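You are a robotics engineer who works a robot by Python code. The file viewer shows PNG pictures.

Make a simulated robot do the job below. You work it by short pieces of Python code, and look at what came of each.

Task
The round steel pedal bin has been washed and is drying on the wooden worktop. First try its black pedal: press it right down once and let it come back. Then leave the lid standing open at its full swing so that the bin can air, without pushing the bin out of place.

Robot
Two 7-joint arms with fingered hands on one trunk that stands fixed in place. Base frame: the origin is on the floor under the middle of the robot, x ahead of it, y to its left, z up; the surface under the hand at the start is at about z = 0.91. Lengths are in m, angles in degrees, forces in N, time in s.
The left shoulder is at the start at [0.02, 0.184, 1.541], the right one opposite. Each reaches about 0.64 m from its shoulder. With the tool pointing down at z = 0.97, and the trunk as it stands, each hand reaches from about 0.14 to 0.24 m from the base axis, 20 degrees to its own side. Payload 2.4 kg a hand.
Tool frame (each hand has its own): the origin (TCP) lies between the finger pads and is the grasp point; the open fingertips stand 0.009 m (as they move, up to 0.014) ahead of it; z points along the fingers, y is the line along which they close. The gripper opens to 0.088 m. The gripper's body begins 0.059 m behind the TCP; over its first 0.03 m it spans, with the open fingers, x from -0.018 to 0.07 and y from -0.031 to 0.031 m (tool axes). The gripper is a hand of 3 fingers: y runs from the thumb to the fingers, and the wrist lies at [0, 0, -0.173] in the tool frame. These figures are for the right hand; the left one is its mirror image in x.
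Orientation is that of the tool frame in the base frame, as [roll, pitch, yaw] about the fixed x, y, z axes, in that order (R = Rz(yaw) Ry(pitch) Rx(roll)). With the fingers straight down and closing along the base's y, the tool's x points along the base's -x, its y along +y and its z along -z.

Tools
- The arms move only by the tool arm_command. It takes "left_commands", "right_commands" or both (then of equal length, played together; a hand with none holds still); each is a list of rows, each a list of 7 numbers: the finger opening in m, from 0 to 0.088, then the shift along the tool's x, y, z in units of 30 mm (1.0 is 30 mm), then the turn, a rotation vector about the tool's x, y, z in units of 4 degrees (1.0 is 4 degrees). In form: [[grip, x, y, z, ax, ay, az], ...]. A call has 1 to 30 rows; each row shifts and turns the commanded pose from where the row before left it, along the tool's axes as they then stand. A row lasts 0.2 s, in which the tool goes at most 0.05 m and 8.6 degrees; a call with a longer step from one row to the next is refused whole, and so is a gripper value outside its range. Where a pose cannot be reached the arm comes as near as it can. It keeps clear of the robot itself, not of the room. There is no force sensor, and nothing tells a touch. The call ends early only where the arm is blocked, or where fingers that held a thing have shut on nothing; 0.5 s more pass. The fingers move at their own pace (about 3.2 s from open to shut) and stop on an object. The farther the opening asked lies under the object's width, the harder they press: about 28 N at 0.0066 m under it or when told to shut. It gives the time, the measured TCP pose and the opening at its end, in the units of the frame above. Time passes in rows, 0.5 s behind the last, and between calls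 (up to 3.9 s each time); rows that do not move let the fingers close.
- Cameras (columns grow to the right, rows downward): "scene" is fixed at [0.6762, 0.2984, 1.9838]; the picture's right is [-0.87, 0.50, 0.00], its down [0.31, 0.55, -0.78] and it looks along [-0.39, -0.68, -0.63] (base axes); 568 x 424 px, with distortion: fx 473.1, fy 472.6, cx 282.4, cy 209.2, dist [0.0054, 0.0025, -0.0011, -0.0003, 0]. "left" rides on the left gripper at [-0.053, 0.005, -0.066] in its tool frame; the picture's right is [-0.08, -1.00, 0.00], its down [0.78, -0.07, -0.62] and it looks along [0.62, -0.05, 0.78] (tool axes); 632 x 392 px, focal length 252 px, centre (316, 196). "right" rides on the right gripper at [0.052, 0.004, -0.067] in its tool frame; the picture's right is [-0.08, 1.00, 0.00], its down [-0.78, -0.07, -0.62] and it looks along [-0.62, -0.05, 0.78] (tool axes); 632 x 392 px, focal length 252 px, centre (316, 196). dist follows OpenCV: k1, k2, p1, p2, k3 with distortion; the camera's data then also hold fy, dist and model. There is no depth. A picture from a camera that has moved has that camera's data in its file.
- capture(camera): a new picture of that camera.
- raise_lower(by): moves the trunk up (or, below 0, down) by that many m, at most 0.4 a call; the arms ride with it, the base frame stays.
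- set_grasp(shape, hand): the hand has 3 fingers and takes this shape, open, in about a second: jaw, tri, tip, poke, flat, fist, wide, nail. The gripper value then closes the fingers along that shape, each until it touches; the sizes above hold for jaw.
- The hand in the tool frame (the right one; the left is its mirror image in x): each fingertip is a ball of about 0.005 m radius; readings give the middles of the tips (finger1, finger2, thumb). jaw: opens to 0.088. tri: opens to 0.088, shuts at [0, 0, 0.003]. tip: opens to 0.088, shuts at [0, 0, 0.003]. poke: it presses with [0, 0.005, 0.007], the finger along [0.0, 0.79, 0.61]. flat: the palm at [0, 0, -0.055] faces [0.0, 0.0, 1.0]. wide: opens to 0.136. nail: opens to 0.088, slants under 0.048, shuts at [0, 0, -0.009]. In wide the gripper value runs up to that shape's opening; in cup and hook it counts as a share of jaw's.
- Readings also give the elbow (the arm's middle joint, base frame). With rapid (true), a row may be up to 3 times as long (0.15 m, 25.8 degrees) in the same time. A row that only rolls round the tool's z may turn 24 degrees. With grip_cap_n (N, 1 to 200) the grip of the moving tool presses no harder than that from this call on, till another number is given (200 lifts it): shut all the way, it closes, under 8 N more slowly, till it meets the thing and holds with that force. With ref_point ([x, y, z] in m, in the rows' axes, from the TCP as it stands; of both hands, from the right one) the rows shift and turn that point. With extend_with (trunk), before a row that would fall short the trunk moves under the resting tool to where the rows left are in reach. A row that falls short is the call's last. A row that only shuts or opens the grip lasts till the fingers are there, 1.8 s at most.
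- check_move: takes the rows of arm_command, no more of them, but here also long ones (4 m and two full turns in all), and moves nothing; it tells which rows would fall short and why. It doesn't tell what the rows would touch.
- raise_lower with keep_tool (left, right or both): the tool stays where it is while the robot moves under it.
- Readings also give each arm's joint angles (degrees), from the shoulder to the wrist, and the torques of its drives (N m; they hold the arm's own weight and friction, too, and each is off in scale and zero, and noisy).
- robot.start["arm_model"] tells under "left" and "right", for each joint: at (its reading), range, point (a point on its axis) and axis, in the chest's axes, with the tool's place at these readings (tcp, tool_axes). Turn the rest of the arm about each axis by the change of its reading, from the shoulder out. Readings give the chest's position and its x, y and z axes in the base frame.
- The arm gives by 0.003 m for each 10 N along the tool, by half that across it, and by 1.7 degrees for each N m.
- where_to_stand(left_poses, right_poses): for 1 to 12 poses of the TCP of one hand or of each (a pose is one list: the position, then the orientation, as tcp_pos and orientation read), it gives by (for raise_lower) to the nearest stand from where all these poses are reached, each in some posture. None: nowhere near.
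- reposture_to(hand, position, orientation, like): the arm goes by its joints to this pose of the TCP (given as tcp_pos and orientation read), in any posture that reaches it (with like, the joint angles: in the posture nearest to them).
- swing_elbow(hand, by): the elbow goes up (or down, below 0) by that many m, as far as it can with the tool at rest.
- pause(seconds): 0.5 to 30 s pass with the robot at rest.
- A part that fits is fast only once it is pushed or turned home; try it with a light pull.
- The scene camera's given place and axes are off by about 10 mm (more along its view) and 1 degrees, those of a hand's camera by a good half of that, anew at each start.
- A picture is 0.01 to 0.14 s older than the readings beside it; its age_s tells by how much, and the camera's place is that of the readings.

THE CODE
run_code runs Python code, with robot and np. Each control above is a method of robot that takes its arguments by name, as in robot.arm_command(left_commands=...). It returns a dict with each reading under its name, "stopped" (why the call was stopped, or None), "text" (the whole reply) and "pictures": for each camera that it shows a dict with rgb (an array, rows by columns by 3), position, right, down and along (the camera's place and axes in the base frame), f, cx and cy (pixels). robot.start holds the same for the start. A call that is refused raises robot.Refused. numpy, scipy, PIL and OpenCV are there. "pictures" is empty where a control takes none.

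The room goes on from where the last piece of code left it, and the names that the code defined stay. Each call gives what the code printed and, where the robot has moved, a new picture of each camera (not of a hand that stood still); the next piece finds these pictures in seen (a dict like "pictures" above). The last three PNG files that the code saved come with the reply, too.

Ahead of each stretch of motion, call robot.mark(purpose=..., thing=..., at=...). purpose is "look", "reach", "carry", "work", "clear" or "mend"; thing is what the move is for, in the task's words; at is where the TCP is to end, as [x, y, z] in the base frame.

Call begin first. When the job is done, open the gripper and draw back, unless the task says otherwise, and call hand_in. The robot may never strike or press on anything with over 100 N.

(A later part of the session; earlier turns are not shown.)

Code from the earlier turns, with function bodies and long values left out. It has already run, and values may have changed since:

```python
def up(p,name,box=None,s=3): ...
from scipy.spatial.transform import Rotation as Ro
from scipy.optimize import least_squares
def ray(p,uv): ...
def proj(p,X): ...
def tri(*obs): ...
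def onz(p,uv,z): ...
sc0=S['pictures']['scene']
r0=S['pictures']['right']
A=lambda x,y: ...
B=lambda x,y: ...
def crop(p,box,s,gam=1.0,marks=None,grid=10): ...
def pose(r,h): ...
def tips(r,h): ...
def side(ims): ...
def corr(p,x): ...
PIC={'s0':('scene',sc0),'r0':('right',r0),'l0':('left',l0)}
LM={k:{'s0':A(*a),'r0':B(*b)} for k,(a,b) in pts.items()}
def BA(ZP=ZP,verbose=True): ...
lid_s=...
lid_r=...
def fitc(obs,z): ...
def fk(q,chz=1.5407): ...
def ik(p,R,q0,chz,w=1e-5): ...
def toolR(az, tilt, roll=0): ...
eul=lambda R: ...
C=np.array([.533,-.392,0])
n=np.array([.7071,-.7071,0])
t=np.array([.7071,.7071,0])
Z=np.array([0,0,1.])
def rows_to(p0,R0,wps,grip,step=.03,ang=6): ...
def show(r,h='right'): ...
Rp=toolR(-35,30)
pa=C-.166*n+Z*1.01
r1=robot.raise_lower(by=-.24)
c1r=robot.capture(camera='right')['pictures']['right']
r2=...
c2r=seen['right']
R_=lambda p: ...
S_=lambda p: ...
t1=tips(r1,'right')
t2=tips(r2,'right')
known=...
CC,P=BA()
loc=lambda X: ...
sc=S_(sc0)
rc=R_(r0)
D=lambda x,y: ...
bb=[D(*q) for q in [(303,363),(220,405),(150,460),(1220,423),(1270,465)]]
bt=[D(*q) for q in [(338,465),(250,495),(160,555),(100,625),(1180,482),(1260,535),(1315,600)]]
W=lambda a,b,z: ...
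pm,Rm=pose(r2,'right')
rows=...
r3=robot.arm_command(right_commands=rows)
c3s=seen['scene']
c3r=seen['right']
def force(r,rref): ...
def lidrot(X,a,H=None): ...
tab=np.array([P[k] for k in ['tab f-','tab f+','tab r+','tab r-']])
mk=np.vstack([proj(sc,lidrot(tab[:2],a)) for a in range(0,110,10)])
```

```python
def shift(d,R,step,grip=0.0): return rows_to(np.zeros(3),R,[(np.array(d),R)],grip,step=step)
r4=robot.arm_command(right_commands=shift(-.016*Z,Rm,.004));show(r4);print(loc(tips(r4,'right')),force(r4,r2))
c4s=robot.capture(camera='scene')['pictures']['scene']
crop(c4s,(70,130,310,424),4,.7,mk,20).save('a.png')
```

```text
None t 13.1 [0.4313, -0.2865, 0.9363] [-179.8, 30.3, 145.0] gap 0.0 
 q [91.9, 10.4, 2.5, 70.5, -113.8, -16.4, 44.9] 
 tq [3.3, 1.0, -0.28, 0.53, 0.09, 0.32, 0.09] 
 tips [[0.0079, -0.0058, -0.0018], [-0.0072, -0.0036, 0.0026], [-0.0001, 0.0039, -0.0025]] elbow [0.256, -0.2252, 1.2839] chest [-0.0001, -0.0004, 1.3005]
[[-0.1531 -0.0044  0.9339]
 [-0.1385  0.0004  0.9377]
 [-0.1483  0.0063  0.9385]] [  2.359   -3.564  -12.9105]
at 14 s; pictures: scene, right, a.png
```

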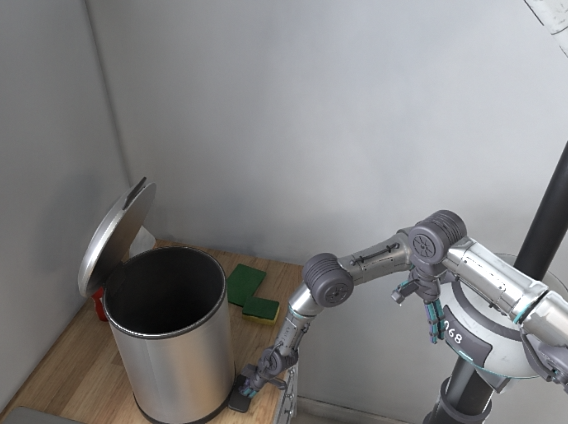

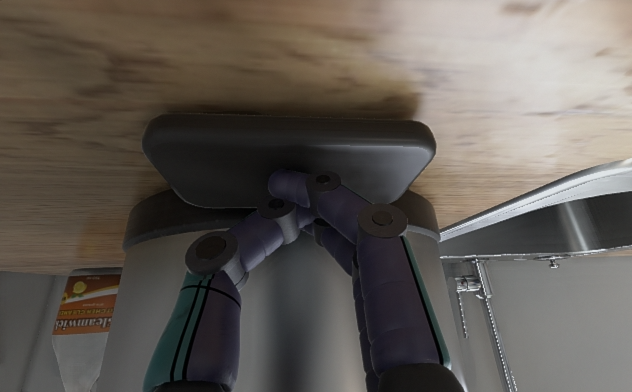

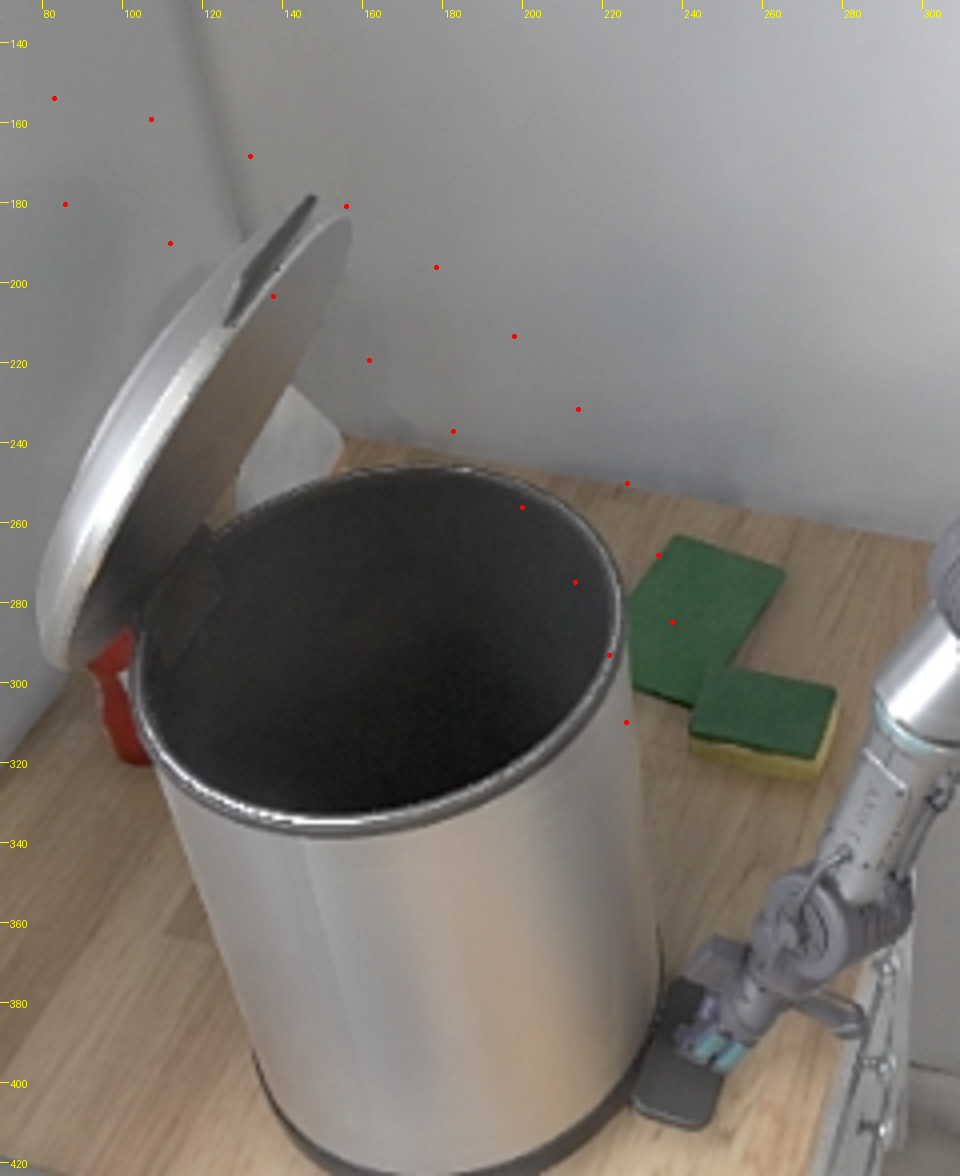

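```python
c4r=seen['right']
r5=robot.arm_command(right_commands=shift(-.008*Z,Rm,.0027));show(r5);print(loc(tips(r5,'right')),force(r5,r2))
c5s=robot.capture(camera='scene')['pictures']['scene']
crop(c5s,(50,130,310,424),4,.7,mk,20).save('a.png')
```

```text
None t 16.9 [0.4336, -0.2849, 0.9311] [-179.7, 30.4, 145.1] gap 0.0 
 q [90.2, 9.9, 2.2, 68.3, -112.2, -15.9, 43.9] 
 tq [-0.81, 0.71, -0.87, 3.31, 0.55, 0.86, 0.05] 
 tips [[0.0081, -0.0078, -0.0039], [-0.0081, -0.006, 0.0023], [-0.0009, 0.0016, -0.003]] elbow [0.2568, -0.2249, 1.2765] chest [-0.0011, 0.0008, 1.2994]
[[-0.1535 -0.0038  0.9304]
 [-0.137   0.001   0.9332]
 [-0.147   0.0069  0.9341]] [ -2.886   -2.9799 -18.0677]
at 18 s; pictures: scene, right, a.png
```

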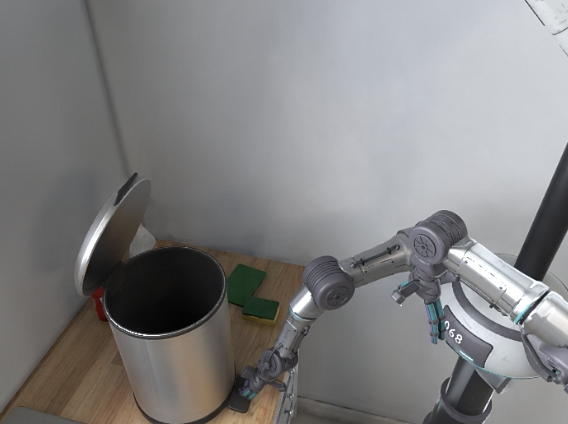

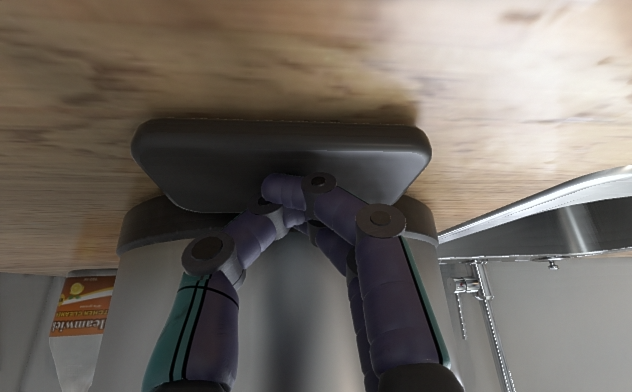

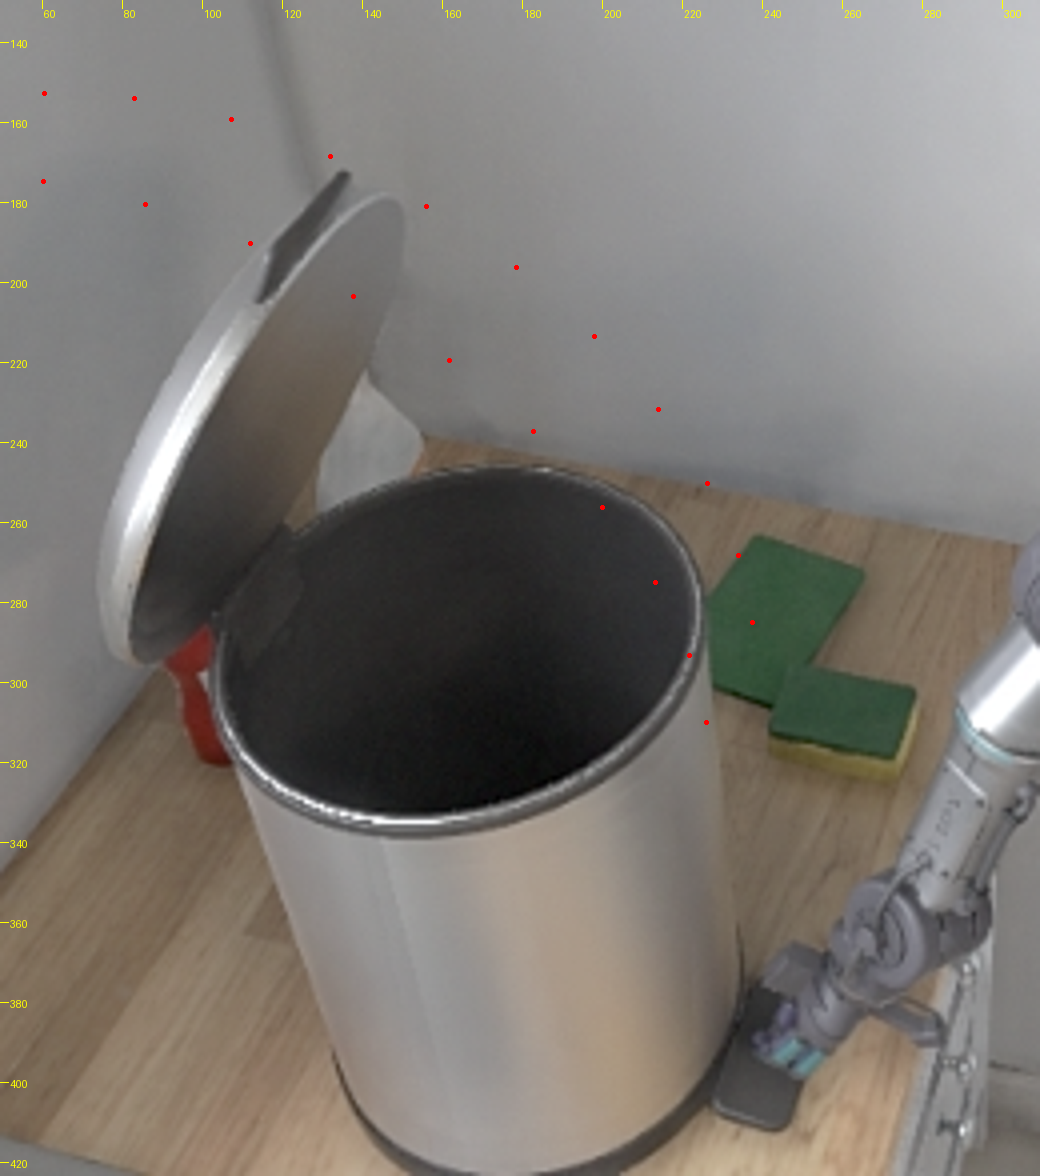

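```python
c5r=seen['right']
r6=robot.arm_command(right_commands=shift(-.003*Z,Rm,.0016));show(r6);print(loc(tips(r6,'right')),force(r6,r2))
c6s=robot.capture(camera='scene')['pictures']['scene']
side([crop(c5s,(65,160,245,424),4,.7,mk,20),crop(c6s,(65,160,245,424),4,.7,mk,20)]).save('a.png')
```

```text
None t 19.8 [0.4337, -0.2835, 0.9304] [-179.8, 30.4, 145.1] gap 0.0337 
 q [89.9, 10.0, 2.4, 67.9, -112.6, -15.7, 44.1] 
 tq [-3.57, 2.03, -0.63, 4.98, 0.67, 1.13, 0.18] 
 tips [[0.0084, -0.0087, -0.0044], [-0.0074, -0.0074, 0.001], [0.0002, 0.0001, -0.0021]] elbow [0.2561, -0.2254, 1.2743] chest [-0.0013, 0.0013, 1.2995]
[[-0.1548 -0.0037  0.93  ]
 [-0.1389  0.0004  0.9333]
 [-0.1482  0.0064  0.9321]] [ -5.589   -3.9517 -22.4305]
at 21 s; pictures: scene, a.png
```

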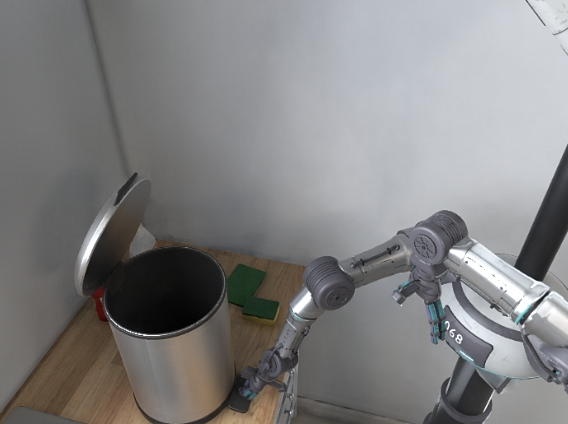

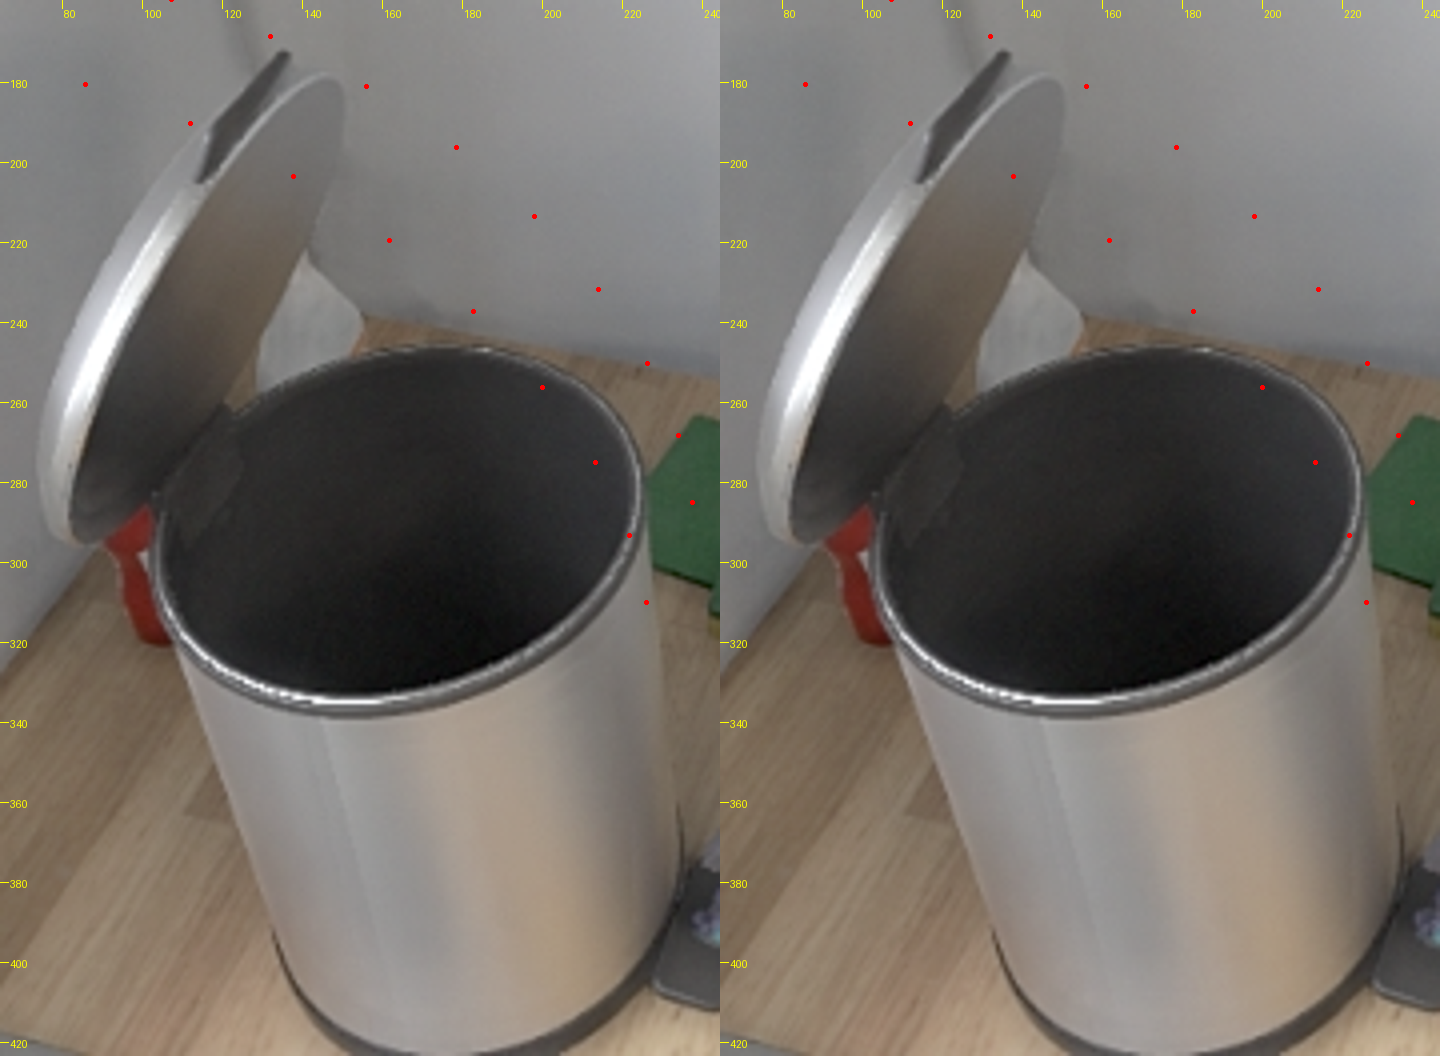

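```python
robot.mark(purpose='clear',thing='black pedal of the bin',at=[float(v) for v in W(-.16,0,1.0)])
rows=shift(.012*Z,Rm,.006)+shift(.04*Z,Rm,.004)+shift(.026*Z-.013*n,Rm,.015)
r7=robot.arm_command(right_commands=rows);show(r7);print(loc(tips(r7,'right')),force(r7,r2));print(r7['text'][:300])
crop(c6s,(65,160,165,305),8,.7,None,10).save('a.png')
```

```text
None t 24.1 [0.4215, -0.276, 1.0014] [179.9, 30.0, 144.8] gap 0.0166 
 q [108.5, 11.6, 2.9, 89.0, -116.4, -19.9, 46.8] 
 tq [6.85, -0.79, -0.2, -1.31, 0.01, 0.02, -0.01] 
 tips [[0.0078, 0.0011, 0.0024], [-0.0076, 0.0018, 0.0034], [0.0004, -0.0259, 0.0026]] elbow [0.2507, -0.2337, 1.3535] chest [0.0019, -0.0002, 1.3005]
[[-0.1665  0.0033  0.9954]
 [-0.153   0.0064  1.0023]
 [-0.1555 -0.0222  0.9989]] [ 3.713  -1.2022 -4.8592]
t: 24.1
left_tcp_pos: [0.2239, -0.0293, 1.361]
left_orientation: [-180.0, 0.0, -179.8]
left_finger_gap: 0.0878
left_shape: jaw
left_fingertips: [[-0.008, 0.0488, 0.0025], [0.0079, 0.0488, 0.0036], [0.0001, -0.0499, 0.0031]]
left_joint angles: [141.4, 5.7, 86.8, 84.4, 140.8, 96.8, -9.5]
left_joint to
at 25 s; pictures: scene, right, a.png
```

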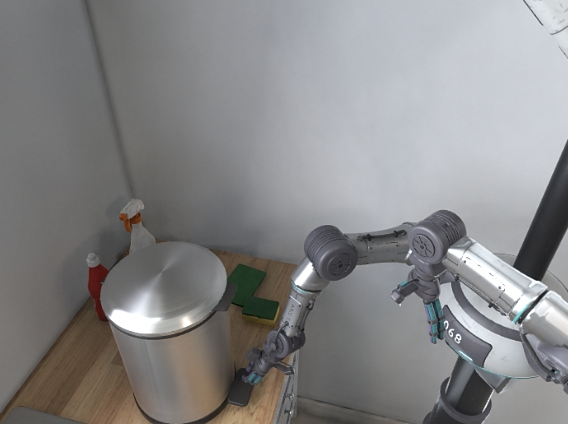

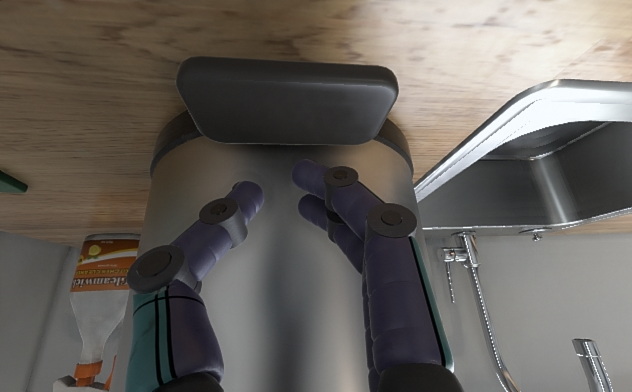

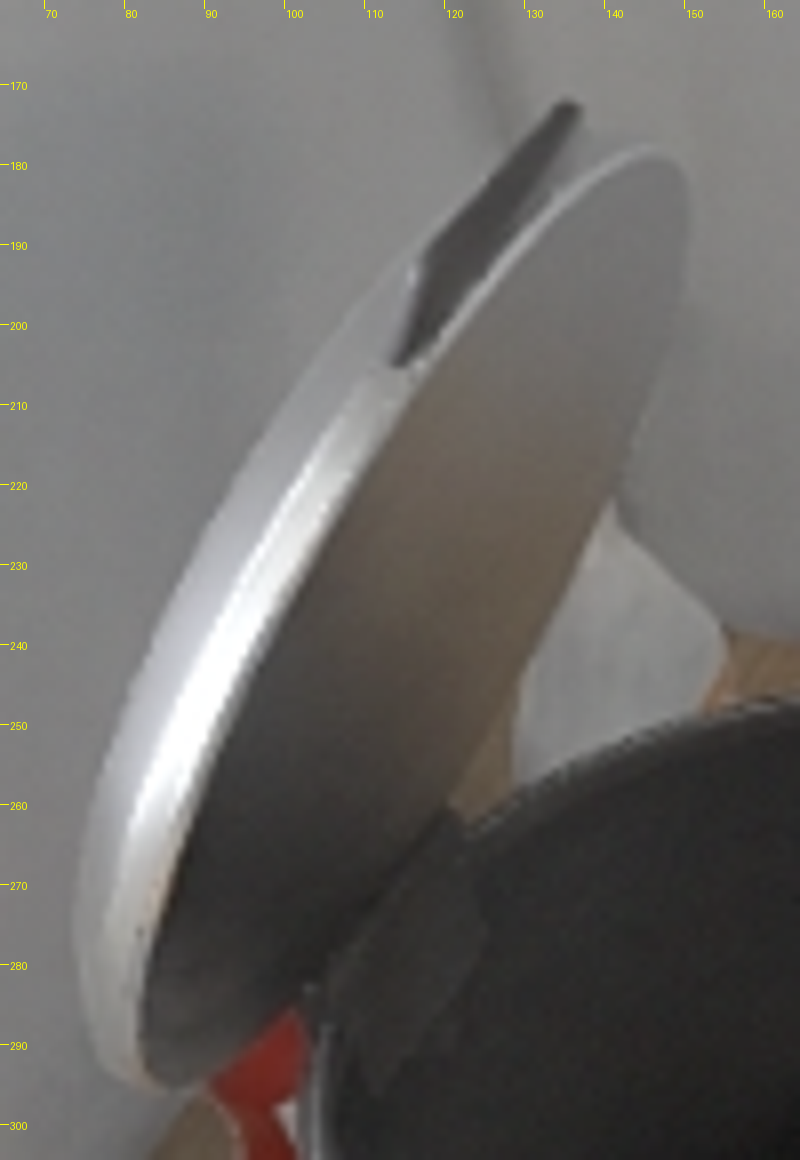

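```python
c7s=seen['scene'];c7r=seen['right']
E=lambda x,y:(65+x/8-.5,160+y/8-.5)
und=np.array([E(*q) for q in [(690,205),(670,158),(640,152),(560,205),(470,315),(380,440),(260,650),(180,860),(143,1010),(150,1075),(200,1083),(668,340),(610,495),(520,675),(455,790)]])
th=np.linspace(0,2*np.pi,1500)
def circ(cn,ct,r,z): return C+np.outer(cn+r*np.cos(th),n)+np.outer(ct+r*np.sin(th),t)+z*Z
def f(x):
    hn,hz,a,zu,r,ct,a3=x;Hh=W(hn,0,hz)
    q=proj(sc,lidrot(circ(.0035,ct,r,zu),a,Hh))
    d=[np.min(np.linalg.norm(q-u,axis=1)) for u in und]
    return np.r_[d,(proj(sc,lidrot(tab[:3],a,Hh))-[(134.7,170.7),(116.3,191.8),(112.8,205)]).ravel(),(proj(sc,lidrot(tab[:3],a3,Hh))-[(225.8,248),(213,274),(200.5,276)]).ravel(),(r-.124)/.003,(hz-1.258)/.01,ct/.003]
o=least_squares(f,[.13,1.26,68,1.256,.124,0,20],x_scale=[.01,.01,1,.01,.01,.01,1]);print(o.x,o.cost)
# max reach
sh=np.array([.0197,-.1842,0])
for e in [2,5,10,15,20,25,30,40]:
    p,R,pt=fk([90,30,0,e,0,0,0],0);print(e,np.linalg.norm(pt[5]-sh),np.linalg.norm(p-sh))
print('shoulder loc',loc(sh))
F=lambda x,y:(50+x/4-.5,130+y/4-.5)
rim=[F(*q) for q in [(212,690),(240,762),(320,815),(400,825),(520,802),(630,738),(695,655),(705,600),(670,525),(590,475),(500,464),(400,482),(310,532)]]
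for z in [1.25,1.255,1.26]: print(z,fitc([(sc,rim)],z))
print(np.abs(c7s['rgb'][240:424,100:225].astype(float)-sc0['rgb'][240:424,100:225]).mean())
```

```text
[ 0.1305  1.2614 68.3713  1.2568  0.1219  0.0013 20.7706] 3.473276763870505
2 0.4608634859759146 0.6339426500845481
5 0.4618561097667679 0.6348261528652023
10 0.4628079477896152 0.6353887118443222
15 0.4628801850316787 0.6348129673952061
20 0.4620726833382424 0.633100209592438
25 0.46038698709044923 0.6302542804135499
30 0.4578263204184843 0.6262815777678443
40 0.45010133320107115 0.6149942703045442
shoulder loc [-0.5099 -0.216   0.    ]
1.25 (array([ 0.5353, -0.4024,  0.122 ]), np.float64(0.0021004899619682664))
1.255 (array([ 0.5362, -0.3977,  0.1212]), np.float64(0.002086074408599827))
1.26 (array([ 0.5371, -0.393 ,  0.1204]), np.float64(0.002071658855231359))
1.5461884057971014
at 25 s; pictures: none, as the robot has not moved
```

```python
from scipy.spatial.transform import Slerp
H=W(.1305,0,1.2614);ZU=1.2568
F2=np.array([-.0083,.0488,.0034]);F1=np.array([.0082,.0486,.0041]);TH=np.array([0,-.0501,.0029])
ROLL=-50
Rs=toolR(-45,93,ROLL);print('y',Rs[:,1],'x',Rs[:,0])
Re=toolR(-25,101,ROLL)
sl=Slerp([0,1],Ro.from_matrix([Rs,Re]))
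def lidc(X,a):
    q=loc(lidrot(X,-a));return np.array([.1305-q[0],q[1],q[2]-ZU,np.hypot(q[0]-.0035,q[1])])
TT=-.017
def pose_tab(a,nn=-.1315):
    R=sl(np.clip(a/85,0,1)).as_matrix()
    return lidrot(W(nn,TT,1.262-.005),a)-R@F2,R
for a in range(0,80,5):
    p,R=pose_tab(a);print(a,loc(p),'thumb',lidc(p+R@TH,a),'f1',lidc(p+R@F1,a),'cam',loc(p+R@[.07,0,-.059]))
DZ=.11;shw=np.array([.0197,-.1842,1.3005+DZ])
def pose_th(a,s,tt):
    R=sl(np.clip(a/85,0,1)).as_matrix()
    return lidrot(W(.1305-s,tt,ZU-.005),a)-R@TH,R
p7,R7=pose(r7,'right')
def longrows(p0,R0,wps,g): return rows_to(p0,R0,wps,g,step=10,ang=400)
pre=(W(-.134,TT,1.238)-Rs@F2,Rs)
for ae in [86,88,90,91,92]:
    pe,_=pose_th(ae,.14,-.098)
    wps=[pre]+[pose_tab(a) for a in range(0,61,10)]+[pose_th(70,.165,-.085),pose_th(80,.15,-.094),(pe,Re)]
    print(ae,'wrist',np.linalg.norm(pe-.173*Re[:,2]-shw),robot.check_move(right_commands=longrows(p7+DZ*Z,R7,wps,.088))['text'])
```

```text
y [ 0.4829  0.4262 -0.765 ] x [-0.5179 -0.5655 -0.6419]
0 [-0.1366 -0.0547  1.2888] thumb [ 0.2662 -0.0869  0.0705  0.1641] f1 [ 0.2608 -0.0298 -0.0102  0.137 ] cam [-0.1931 -0.1083  1.2408]
5 [-0.1354 -0.0549  1.3116] thumb [ 0.2714 -0.0871  0.0698  0.1687] f1 [ 0.2595 -0.0297 -0.01    0.1358] cam [-0.1905 -0.1096  1.263 ]
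10 [-0.1323 -0.055   1.3342] thumb [ 0.2766 -0.0873  0.0688  0.1732] f1 [ 0.2583 -0.0297 -0.0097  0.1346] cam [-0.1858 -0.1107  1.2851]
15 [-0.1272 -0.0551  1.3565] thumb [ 0.2816 -0.0874  0.0673  0.1776] f1 [ 0.2571 -0.0296 -0.0093  0.1334] cam [-0.1792 -0.1119  1.3069]
20 [-0.1202 -0.0552  1.3783] thumb [ 0.2865 -0.0875  0.0656  0.182 ] f1 [ 0.256  -0.0295 -0.0087  0.1323] cam [-0.1706 -0.113   1.3283]
25 [-0.1113 -0.0553  1.3995] thumb [ 0.2913 -0.0876  0.0635  0.1862] f1 [ 0.2549 -0.0295 -0.008   0.1313] cam [-0.1601 -0.114   1.349 ]
30 [-0.1005 -0.0554  1.4199] thumb [ 0.2959 -0.0877  0.061   0.1903] f1 [ 0.2539 -0.0294 -0.0072  0.1303] cam [-0.1477 -0.115   1.3689]
35 [-0.088  -0.0555  1.4393] thumb [ 0.3003 -0.0878  0.0583  0.1943] f1 [ 0.2531 -0.0293 -0.0062  0.1294] cam [-0.1336 -0.116   1.3878]
40 [-0.0739 -0.0556  1.4576] thumb [ 0.3045 -0.0878  0.0552  0.198 ] f1 [ 0.2523 -0.0292 -0.0052  0.1286] cam [-0.1177 -0.1169  1.4057]
45 [-0.0582 -0.0556  1.4747] thumb [ 0.3084 -0.0879  0.0519  0.2016] f1 [ 0.2516 -0.0291 -0.0041  0.128 ] cam [-0.1004 -0.1177  1.4223]
50 [-0.0411 -0.0557  1.4904] thumb [ 0.3121 -0.0879  0.0483  0.2049] f1 [ 0.2511 -0.029  -0.0029  0.1274] cam [-0.0815 -0.1186  1.4375]
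55 [-0.0226 -0.0557  1.5045] thumb [ 0.3156 -0.0879  0.0444  0.208 ] f1 [ 0.2507 -0.0289 -0.0016  0.127 ] cam [-0.0613 -0.1193  1.4513]
60 [-0.003  -0.0557  1.5171] thumb [ 0.3187 -0.0879  0.0403  0.2109] f1 [ 0.2504 -0.0288 -0.0004  0.1267] cam [-0.04   -0.1201  1.4634]
65 [ 0.0176 -0.0557  1.5279] thumb [ 0.3216 -0.0878  0.036   0.2135] f1 [ 0.2503 -0.0287  0.001   0.1266] cam [-0.0176 -0.1207  1.4739]
70 [ 0.0391 -0.0557  1.537 ] thumb [ 0.3241 -0.0878  0.0315  0.2158] f1 [ 0.2503 -0.0285  0.0023  0.1266] cam [ 0.0057 -0.1214  1.4826]
75 [ 0.0614 -0.0557  1.5442] thumb [ 0.3264 -0.0877  0.0268  0.2178] f1 [ 0.2505 -0.0284  0.0036  0.1267] cam [ 0.0297 -0.1219  1.4894]
86 wrist 0.470902526043556 right hand would fall short: row 7, 8, 9, 10, 11 (row 7: joint 5 at its end (1 is at the shoulder); short by 0.02 m and 1.0 degrees; no clear posture reaches the last pose from here; with extend_with the robot looks for a place from which the rows are in reach)
right fingertips at the last pose, as now bent (base frame): [[0.562, -0.52, 1.247], [0.567, -0.508, 1.256], [0.557, -0.523, 1.264]]
88 wrist 0.4754982099682836 right hand would fall short: row 7, 8, 9, 10, 11 (row 7: joint 5 at its end (1 is at the shoulder); short by 0.02 m and 1.0 degrees; no clear posture reaches the last pose from here; with extend_with the robot looks for a place from which the rows are in reach)
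right fingertips at the last pose, as now bent (base frame): [[0.566, -0.523, 1.247], [0.571, -0.511, 1.257], [0.561, -0.526, 1.265]]
90 wrist 0.480145363446511 right hand would fall short: row 7, 8, 9, 10, 11 (row 7: joint 5 at its end (1 is at the shoulder); short by 0.02 m and 1.0 degrees; no clear posture reaches the last pose from here; with extend_with the robot looks for a place from which the rows are in reach)
right fingertips at the last pose, as now bent (base frame): [[0.569, -0.527, 1.248], [0.574, -0.515, 1.257], [0.564, -0.53, 1.265]]
91 wrist 0.48248602930928636 right hand would fall short: row 7, 8, 9, 10, 11 (row 7: joint 5 at its end (1 is at the shoulder); short by 0.02 m and 1.0 degrees; no clear posture reaches the last pose from here; with extend_with the robot looks for a place from which the rows are in reach)
right fingertips at the last pose, as now bent (base frame): [[0.571, -0.529, 1.248], [0.576, -0.516, 1.257], [0.566, -0.531, 1.265]]
92 wrist 0.48483692671323564 right hand would fall short: row 7, 8, 9, 10, 11 (row 7: joint 5 at its end (1 is at the shoulder); short by 0.02 m and 1.0 degrees; no clear posture reaches the last pose from here; with extend_with the robot looks for a place from which the rows are in reach)
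right fingertips at the last pose, as now bent (base frame): [[0.573, -0.53, 1.248], [0.577, -0.518, 1.257], [0.568, -0.533, 1.266]]
at 25 s; pictures: scene, right
```

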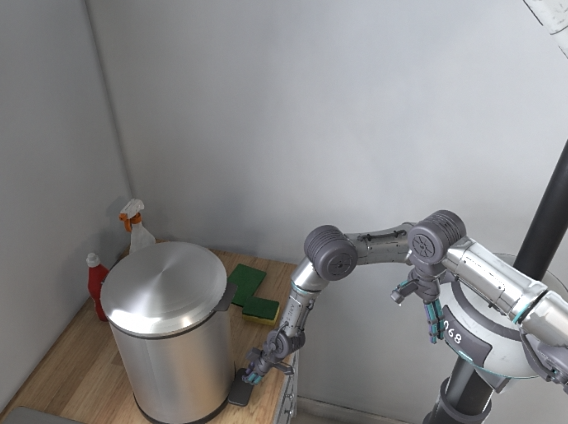

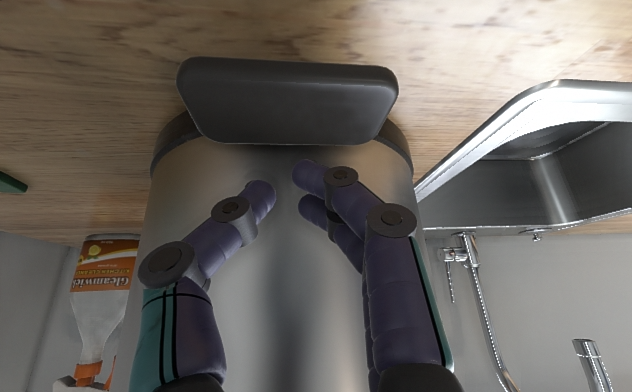

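```python
ROLL=50
Rs=toolR(-45,93,ROLL);print('y',Rs[:,1],'x',Rs[:,0])
Re=toolR(-25,101,ROLL)
sl=Slerp([0,1],Ro.from_matrix([Rs,Re]))
for a in range(0,80,5):
    p,R=pose_tab(a);print(a,loc(p),'thumb',lidc(p+R@TH,a),'f1',lidc(p+R@F1,a),'cam',loc(p+R@[.07,0,-.059]))
pre=(W(-.134,TT,1.238)-Rs@F2,Rs)
for ae in [86,88,90,91,92]:
    pe,_=pose_th(ae,.14,-.098)
    wps=[pre]+[pose_tab(a) for a in range(0,61,10)]+[pose_th(70,.165,-.085),pose_th(80,.15,-.094),(pe,Re)]
    print(ae,'wrist',np.linalg.norm(pe-.173*Re[:,2]-shw),robot.check_move(right_commands=longrows(p7+DZ*Z,R7,wps,.088))['text'].split('\n')[0])
q=np.array(r7['right_joint angles'])
s0=Slerp([0,1],Ro.from_matrix([R7,Rs]))
for p,R in [((p7+DZ*Z)*(1-u)+u*pre[0],s0(u).as_matrix()) for u in np.linspace(0,1,11)]+wps:
    q,e=ik(p,R,q,1.3005+DZ);print(q.round(),round(e,4),fk(q,1.41)[2][3])
```

```text
y [0.4262 0.4829 0.765 ] x [ 0.5655  0.5179 -0.6419]
0 [-0.1327 -0.042   1.2142] thumb [ 0.2583 -0.0742 -0.0808  0.1508] f1 [ 0.2607 -0.0045 -0.0105  0.1338] cam [-0.1892  0.0116  1.1661]
5 [-0.1312 -0.042   1.237 ] thumb [ 0.2494 -0.074  -0.0801  0.143 ] f1 [ 0.26   -0.0044 -0.0103  0.1331] cam [-0.1884  0.0106  1.1886]
10 [-0.1277 -0.0419  1.2596] thumb [ 0.2406 -0.0738 -0.0784  0.1355] f1 [ 0.2592 -0.0044 -0.0101  0.1323] cam [-0.1857  0.0095  1.2108]
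15 [-0.1223 -0.0418  1.282 ] thumb [ 0.2321 -0.0735 -0.0757  0.1282] f1 [ 0.2585 -0.0044 -0.0099  0.1316] cam [-0.1809  0.0085  1.2328]
20 [-0.1149 -0.0417  1.3039] thumb [ 0.2239 -0.0731 -0.0722  0.1214] f1 [ 0.2578 -0.0044 -0.0096  0.1309] cam [-0.1741  0.0074  1.2543]
25 [-0.1057 -0.0416  1.3252] thumb [ 0.2161 -0.0728 -0.0679  0.115 ] f1 [ 0.2572 -0.0043 -0.0092  0.1302] cam [-0.1655  0.0064  1.2751]
30 [-0.0946 -0.0415  1.3456] thumb [ 0.2088 -0.0724 -0.0627  0.1092] f1 [ 0.2565 -0.0043 -0.0088  0.1296] cam [-0.155   0.0054  1.2952]
35 [-0.0818 -0.0413  1.3651] thumb [ 0.2021 -0.0719 -0.0567  0.104 ] f1 [ 0.2559 -0.0043 -0.0084  0.129 ] cam [-0.1427  0.0044  1.3142]
40 [-0.0674 -0.0411  1.3835] thumb [ 0.196  -0.0715 -0.0501  0.0994] f1 [ 0.2553 -0.0043 -0.0079  0.1284] cam [-0.1287  0.0034  1.3322]
45 [-0.0514 -0.041   1.4006] thumb [ 0.1907 -0.071  -0.0429  0.0954] f1 [ 0.2548 -0.0043 -0.0074  0.1278] cam [-0.1132  0.0023  1.3488]
50 [-0.0339 -0.0408  1.4163] thumb [ 0.1862 -0.0704 -0.0351  0.092 ] f1 [ 0.2543 -0.0043 -0.0069  0.1273] cam [-0.0962  0.0014  1.3642]
55 [-0.0152 -0.0405  1.4306] thumb [ 0.1825 -0.0698 -0.0268  0.0892] f1 [ 0.2538 -0.0043 -0.0063  0.1269] cam [-0.0779  0.0004  1.378 ]
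60 [ 0.0047 -0.0403  1.4432] thumb [ 0.1796 -0.0692 -0.0182  0.087 ] f1 [ 0.2533 -0.0043 -0.0057  0.1264] cam [-0.0584 -0.0006  1.3901]
65 [ 0.0256 -0.04    1.4542] thumb [ 0.1777 -0.0686 -0.0094  0.0853] f1 [ 0.2529 -0.0043 -0.0051  0.126 ] cam [-0.0379 -0.0016  1.4006]
70 [ 0.0474 -0.0398  1.4633] thumb [ 0.1768 -0.0679 -0.0003  0.0842] f1 [ 0.2526 -0.0043 -0.0045  0.1257] cam [-0.0164 -0.0025  1.4093]
75 [ 0.0699 -0.0395  1.4706] thumb [ 0.1768 -0.0672  0.0088  0.0836] f1 [ 0.2523 -0.0043 -0.0038  0.1253] cam [ 0.0057 -0.0035  1.4161]
86 wrist 0.44938645303599295 right hand would fall short: row 9, 10, 11 (row 9: joint 5, 7 at its end (1 is at the shoulder); short by 0.045 m and 3.0 degrees; another posture of the arm reaches the last pose; with extend_with the robot looks for a place from which the rows are in reach)
88 wrist 0.45415050390226225 right hand would fall short: row 9, 10, 11 (row 9: joint 5, 7 at its end (1 is at the shoulder); short by 0.045 m and 3.0 degrees; another posture of the arm reaches the last pose; with extend_with the robot looks for a place from which the rows are in reach)
90 wrist 0.4589365189634302 right hand would fall short: row 9, 10, 11 (row 9: joint 5, 7 at its end (1 is at the shoulder); short by 0.045 m and 3.0 degrees; another posture of the arm reaches the last pose; with extend_with the robot looks for a place from which the rows are in reach)
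91 wrist 0.4613357495315001 right hand would fall short: row 9, 10, 11 (row 9: joint 5, 7 at its end (1 is at the shoulder); short by 0.045 m and 3.0 degrees; another posture of the arm reaches the last pose; with extend_with the robot looks for a place from which the rows are in reach)
92 wrist 0.46373807777076614 right hand would fall short: row 9, 10, 11 (row 9: joint 5, 7 at its end (1 is at the shoulder); short by 0.045 m and 3.0 degrees; no clear posture reaches the last pose from here; with extend_with the robot looks for a place from which the rows are in reach)
[ 108.   12.    3.   89. -116.  -20.   47.] 0.0 [ 0.2506 -0.231   1.4593]
[ 109.   19.   10.   95. -134.  -33.   61.] 0.0 [ 0.2431 -0.2592  1.4591]
[ 108.   24.   13.   99. -145.  -43.   71.] 0.0 [ 0.2379 -0.2751  1.4557]
[ 107.   26.   15.  102. -153.  -53.   79.] 0.0 [ 0.2348 -0.2844  1.4504]
[ 106.   28.   16.  104. -158.  -62.   87.] 0.0 [ 0.2335 -0.2894  1.4437]
[ 103.   29.   17.  105. -161.  -71.   93.] 0.0 [ 0.2335 -0.2916  1.4358]
[ 101.   29.   19.  105. -163.  -79.   99.] 0.0 [ 0.2342 -0.292   1.4267]
[  99.   28.   19.  104. -164.  -86.  105.] 0.0 [ 0.2365 -0.2884  1.4182]
[  96.   27.   20.  102. -164.  -93.  110.] 0.0 [ 0.2382 -0.2849  1.409 ]
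[  93.   27.   22.   99. -164.  -99.  114.] 0.0 [ 0.2388 -0.2831  1.3988]
[  91.   26.   23.   95. -163. -105.  119.] 0.0 [ 0.239  -0.2809  1.3889]
[  91.   26.   23.   95. -163. -105.  119.] 0.0 [ 0.239  -0.2809  1.3889]
[  95.   28.   23.   99. -163. -105.  117.] 0.0 [ 0.2373 -0.2869  1.4054]
[ 107.   29.   18.  108. -164. -103.  117.] 0.0 [ 0.231  -0.2931  1.4477]
[ 118.   29.   12.  112. -164.  -98.  116.] 0.0 [ 0.2183 -0.2956  1.4879]
[ 128.   26.    4.  112. -164.  -88.  118.] 0.0 [ 0.2043 -0.2892  1.5235]
[ 135.   21.   -5.  108. -164.  -76.  123.] 0.0 [ 0.1961 -0.2705  1.5493]
[ 134.    9.  -20.   99. -164.  -62.  139.] 0.0 [ 0.2052 -0.2303  1.5565]
[ 119.   -6.  -48.   85. -164.  -46.  172.] 0.0027 [ 0.238  -0.177   1.5114]
[ 113.    3.  -51.   67. -164.  -41.  172.] 0.0129 [ 0.2451 -0.2181  1.4873]
[ 106.   12.  -51.   50. -164.  -37.  172.] 0.0169 [ 0.2446 -0.2557  1.4575]
[  90.   33.  -47.    2. -164.  -15.  172.] 0.0056 [ 0.21   -0.3303  1.3913]
at 25 s; pictures: scene
```

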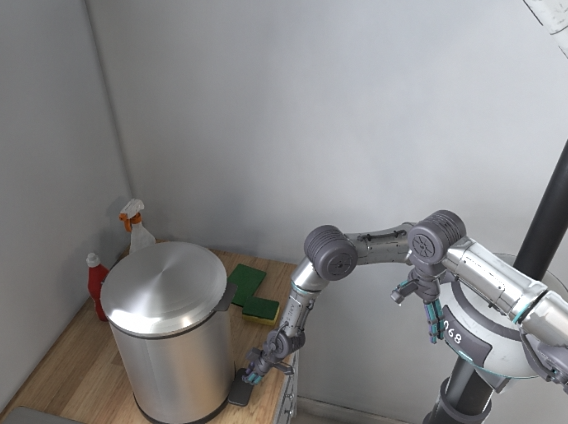

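```python
CH=1.3005+DZ
def clear_bin(X):
    l=loc(X);r=np.hypot(l[0]-.0035,l[1])
    d=np.hypot(max(r-.125,0),max(l[2]-1.30,0)) if (r>.125 or l[2]>1.3) else r-.125
    dt=np.linalg.norm(np.maximum(0,np.abs(l-[-.127,0,1.2635])-[.013,.038,.002]))
    dp=np.linalg.norm(np.maximum(0,np.abs(l-[-.143,0,.94])-[.024,.046,.017]))
    return min(d,dt,dp,l[2]-.91)
HP=[F1,F2,TH,np.array([0,0,.008]),np.array([.07,0,-.059]),np.array([-.04,-.02,-.06])]
pre0=(W(-.165,TT,1.228)-Rs@F2,Rs)
pb=p7+.02*Z-.035*n
qb,_=ik(pb,R7,np.array(r7['right_joint angles']),1.3005);print(qb)
cands=[]
for seed in [[91,26,23,95,17,105,-61],[75,45,45,100,10,95,-75],[55,52,68,100,0,90,-85],[35,48,88,100,-10,80,-95],[15,35,100,100,-20,70,-110],[0,20,120,100,-20,60,-120]]:
    qt,e=ik(*pre0,np.array(seed,float),CH)
    cl=[];
    for u in np.linspace(0,1,31):
        p,R,pt=fk(qb+(qt-qb)*u,CH);cl.append(min(clear_bin(p+R@h) for h in HP))
    print(qt.round(),round(e,4),fk(qt,CH)[2][3],'clear',np.round(cl[::3],3))
    q=qt;tr_=[]
    for p,R in wps[:-1]+[pose_th(90,.14,-.098)]:
        q,e=ik(p,R,q,CH);tr_.append(q)
    print('   range',np.min(tr_,0).round(),np.max(tr_,0).round(),'end',q.round(),round(e,4));cands.append(qt)
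print('left',r7['left_tcp_pos'],r7['left_elbow'])
```

```text
[ 114.838    11.9312    6.7789  101.1561 -121.9433  -27.3666   53.5342]
[ 88.  24.  25.  99.  18. 112. -59.] 0.0 [ 0.2418 -0.2711  1.3786] clear [0.067 0.099 0.131 0.155 0.165 0.158 0.138 0.111 0.077 0.04  0.042]
   range [ 91.  26.   7.  28. -32.  25. -75.] [138.  42.  23. 112.  17. 105. -33.] end [105.  39.  15.  28. -32.  25. -33.] 0.0
[ 79.  36.  43.  99.   0. 114. -75.] 0.0 [ 0.2167 -0.3094  1.3522] clear [0.067 0.104 0.142 0.158 0.172 0.179 0.156 0.124 0.086 0.042 0.042]
   range [  82.   38.   37.   28.  -46.   21. -101.] [125.  59.  45. 112.  -0. 107. -47.] end [101.  44.  45.  28. -46.  21. -47.] 0.0
[ 65.  44.  64.  99. -18. 112. -91.] 0.0 [ 0.1854 -0.3329  1.3193] clear [0.067 0.113 0.152 0.155 0.175 0.203 0.184 0.145 0.104 0.048 0.042]
   range [  67.   46.   65.   28.  -60.   15. -118.] [102.  67.  80. 112.  -9. 105. -61.] end [ 92.  48.  79.  28. -60.  15. -61.] 0.0
[  47.   47.   88.   99.  -32.  106. -104.] 0.0 [ 0.1539 -0.3407  1.2865] clear [0.067 0.124 0.145 0.152 0.18  0.215 0.211 0.164 0.124 0.056 0.042]
   range [  50.   47.   90.   28.  -71.   10. -130.] [ 84.  67. 109. 112. -11. 100. -73.] end [ 84.  47. 107.  28. -71.  10. -73.] 0.0001
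[  31.   45.  111.   99.  -44.   99. -114.] 0.0 [ 0.124  -0.3357  1.2556] clear [0.067 0.136 0.139 0.152 0.188 0.231 0.241 0.185 0.137 0.063 0.042]
   range [  34.   43.  113.   29.  -71.    1. -141.] [  75.   64.  147.  112.  -13.   93. -106.] end [  75.   43.  147.   29.  -71.    1. -106.] 0.0004
[  16.   38.  133.   99.  -56.   87. -123.] 0.0 [ 0.0919 -0.3155  1.2224] clear [0.067 0.149 0.136 0.156 0.203 0.256 0.278 0.212 0.148 0.072 0.042]
   range [  19.   39.  135.   29.  -68.    1. -154.] [  75.   57.  147.  112.  -12.   84. -109.] end [  75.   43.  147.   29.  -68.    1. -109.] 0.0004
left [0.2239, -0.0293, 1.361] [0.171, 0.1823, 1.4899]
at 25 s; pictures: none, as the robot has not moved
```

```python
Rs=toolR(-39,87,ROLL);sl=Slerp([0,1],Ro.from_matrix([Rs,Re]))
pre0=(W(-.17,TT,1.222)-Rs@F2,Rs);pre=(W(-.137,TT,1.24)-Rs@F2,Rs)
qt,e=ik(*pre0,np.array([65,44,64,99,-18,105,-91.]),CH);qb=np.array(r7['right_joint angles'])
cl=[];path=[]
for u in np.linspace(0,1,41):
    p,R,pt=fk(qb+(qt-qb)*u,CH);cl.append(min(clear_bin(p+R@h) for h in HP));path.append(loc(p))
print(qt,e,min(cl),np.array(path)[::5],'pre clear',[round(clear_bin(pre[0]+Rs@h),3) for h in HP])
assert min(cl)>.02 and e<1e-3
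robot.mark(purpose='reach',thing='tab of the bin lid',at=[float(v) for v in pre[0]])
r8=robot.raise_lower(by=DZ);show(r8)
r9=robot.reposture_to(hand='right',position=[float(v) for v in pre0[0]],orientation=[float(v) for v in eul(Rs)],like=[float(v) for v in qt]);show(r9)
p9,R9=pose(r9,'right')
c9r=robot.capture(camera='right')['pictures']['right']
assert not r9['stopped'] and np.linalg.norm(p9-pre0[0])<.01
r10=robot.arm_command(right_commands=rows_to(p9,R9,[pre],.088,step=.0035));show(r10);print(loc(tips(r10,'right')))
```

```text
[ 65.9082  48.6582  63.2182 106.4797 -18.166  105.8454 -91.7533] 4.449793152900734e-07 0.032564018899013725 [[-0.1614  0.0031  1.1118]
 [-0.2505  0.0274  1.0674]
 [-0.3203  0.0656  1.0668]
 [-0.3519  0.1052  1.0954]
 [-0.3411  0.1309  1.1335]
 [-0.2984  0.1301  1.1648]
 [-0.2434  0.0975  1.1808]
 [-0.1968  0.0364  1.1831]
 [-0.173  -0.0425  1.1795]] pre clear [np.float64(0.017), np.float64(0.017), np.float64(0.033), np.float64(0.017), np.float64(0.085), np.float64(0.092)]
None t 26.7 [0.4222, -0.2771, 1.1105] [179.8, 29.9, 145.0] gap 0.0 
 q [108.2, 11.0, 2.1, 88.6, -116.9, -19.1, 47.9] 
 tq [7.8, -0.77, -0.3, -0.85, 0.01, -0.01, 0.02] 
 tips [[0.0086, -0.0039, 0.0002], [-0.0085, -0.0037, 0.0011], [0.0001, 0.0065, -0.0013]] elbow [0.2531, -0.2282, 1.4605] chest [0.0007, -0.0004, 1.4115]
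None t 29.8 [0.3799, -0.2995, 1.1791] [93.7, 40.1, 53.4] gap 0.0 
 q [66.1, 48.6, 62.8, 106.6, -18.0, 106.3, -91.6] 
 tq [5.11, 0.8, 1.68, 0.47, -0.23, 0.25, 0.09] 
 tips [[0.0084, -0.0038, 0.0013], [-0.008, -0.0031, 0.0006], [-0.0001, 0.005, -0.0011]] elbow [0.1745, -0.3496, 1.3295] chest [-0.0003, -0.0003, 1.4105]
None t 33.3 [0.405, -0.3249, 1.1971] [93.8, 39.9, 53.4] gap 0.0868 
 q [71.0, 52.0, 63.0, 103.8, -16.1, 98.2, -92.8] 
 tq [5.86, 0.8, 2.06, 0.15, -0.2, 0.11, 0.01] 
 tips [[0.007, 0.0483, 0.0047], [-0.0085, 0.0492, 0.0035], [-0.0001, -0.0499, 0.0017]] elbow [0.1751, -0.3587, 1.3451] chest [-0.0003, -0.0004, 1.4105]
[[-0.1354 -0.0062  1.2293]
 [-0.1349 -0.0175  1.24  ]
 [-0.1349 -0.075   1.1589]]
at 33 s; pictures: scene, right, left
```

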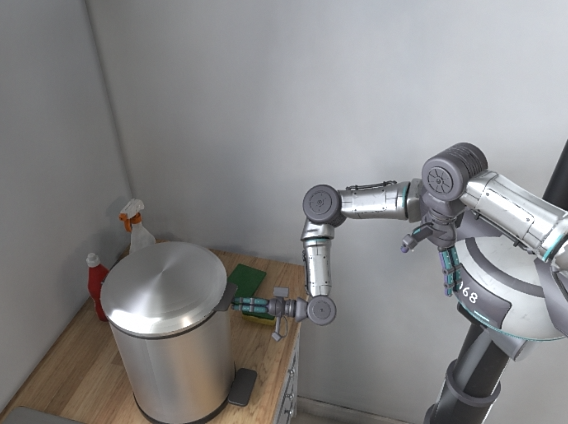

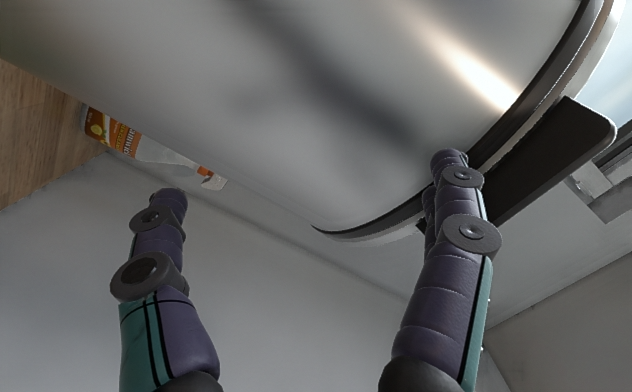

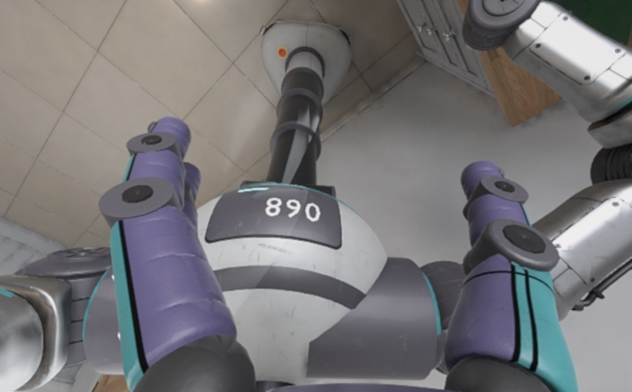

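```python
c10r=seen['right'];c10s=seen['scene']
tabu=tab-.003*Z
mk2=lambda p:np.vstack([proj(R_(p),tabu),proj(R_(p),circ(.0035,.001,.124,ZU)[500:1000:20])])
print(proj(R_(c9r),tabu),proj(R_(c10r),tabu))
crop(c9r,(300,0,632,280),4,.6,mk2(c9r),20).save('a.png')
crop(c10r,(300,0,632,280),4,.6,mk2(c10r),20).save('b.png')
crop(c10s,(200,265,300,345),10,.7,proj(sc,tips(r10,'right')),10).save('c.png')
```

```text
[[439.7738 225.4876]
 [559.1041 127.3694]
 [526.2841 103.417 ]
 [418.0924 204.8693]] [[446.0063 262.1692]
 [624.861  129.9905]
 [565.8043  96.3621]
 [416.9526 228.92  ]]
at 33 s; pictures: a.png, b.png, c.png
```

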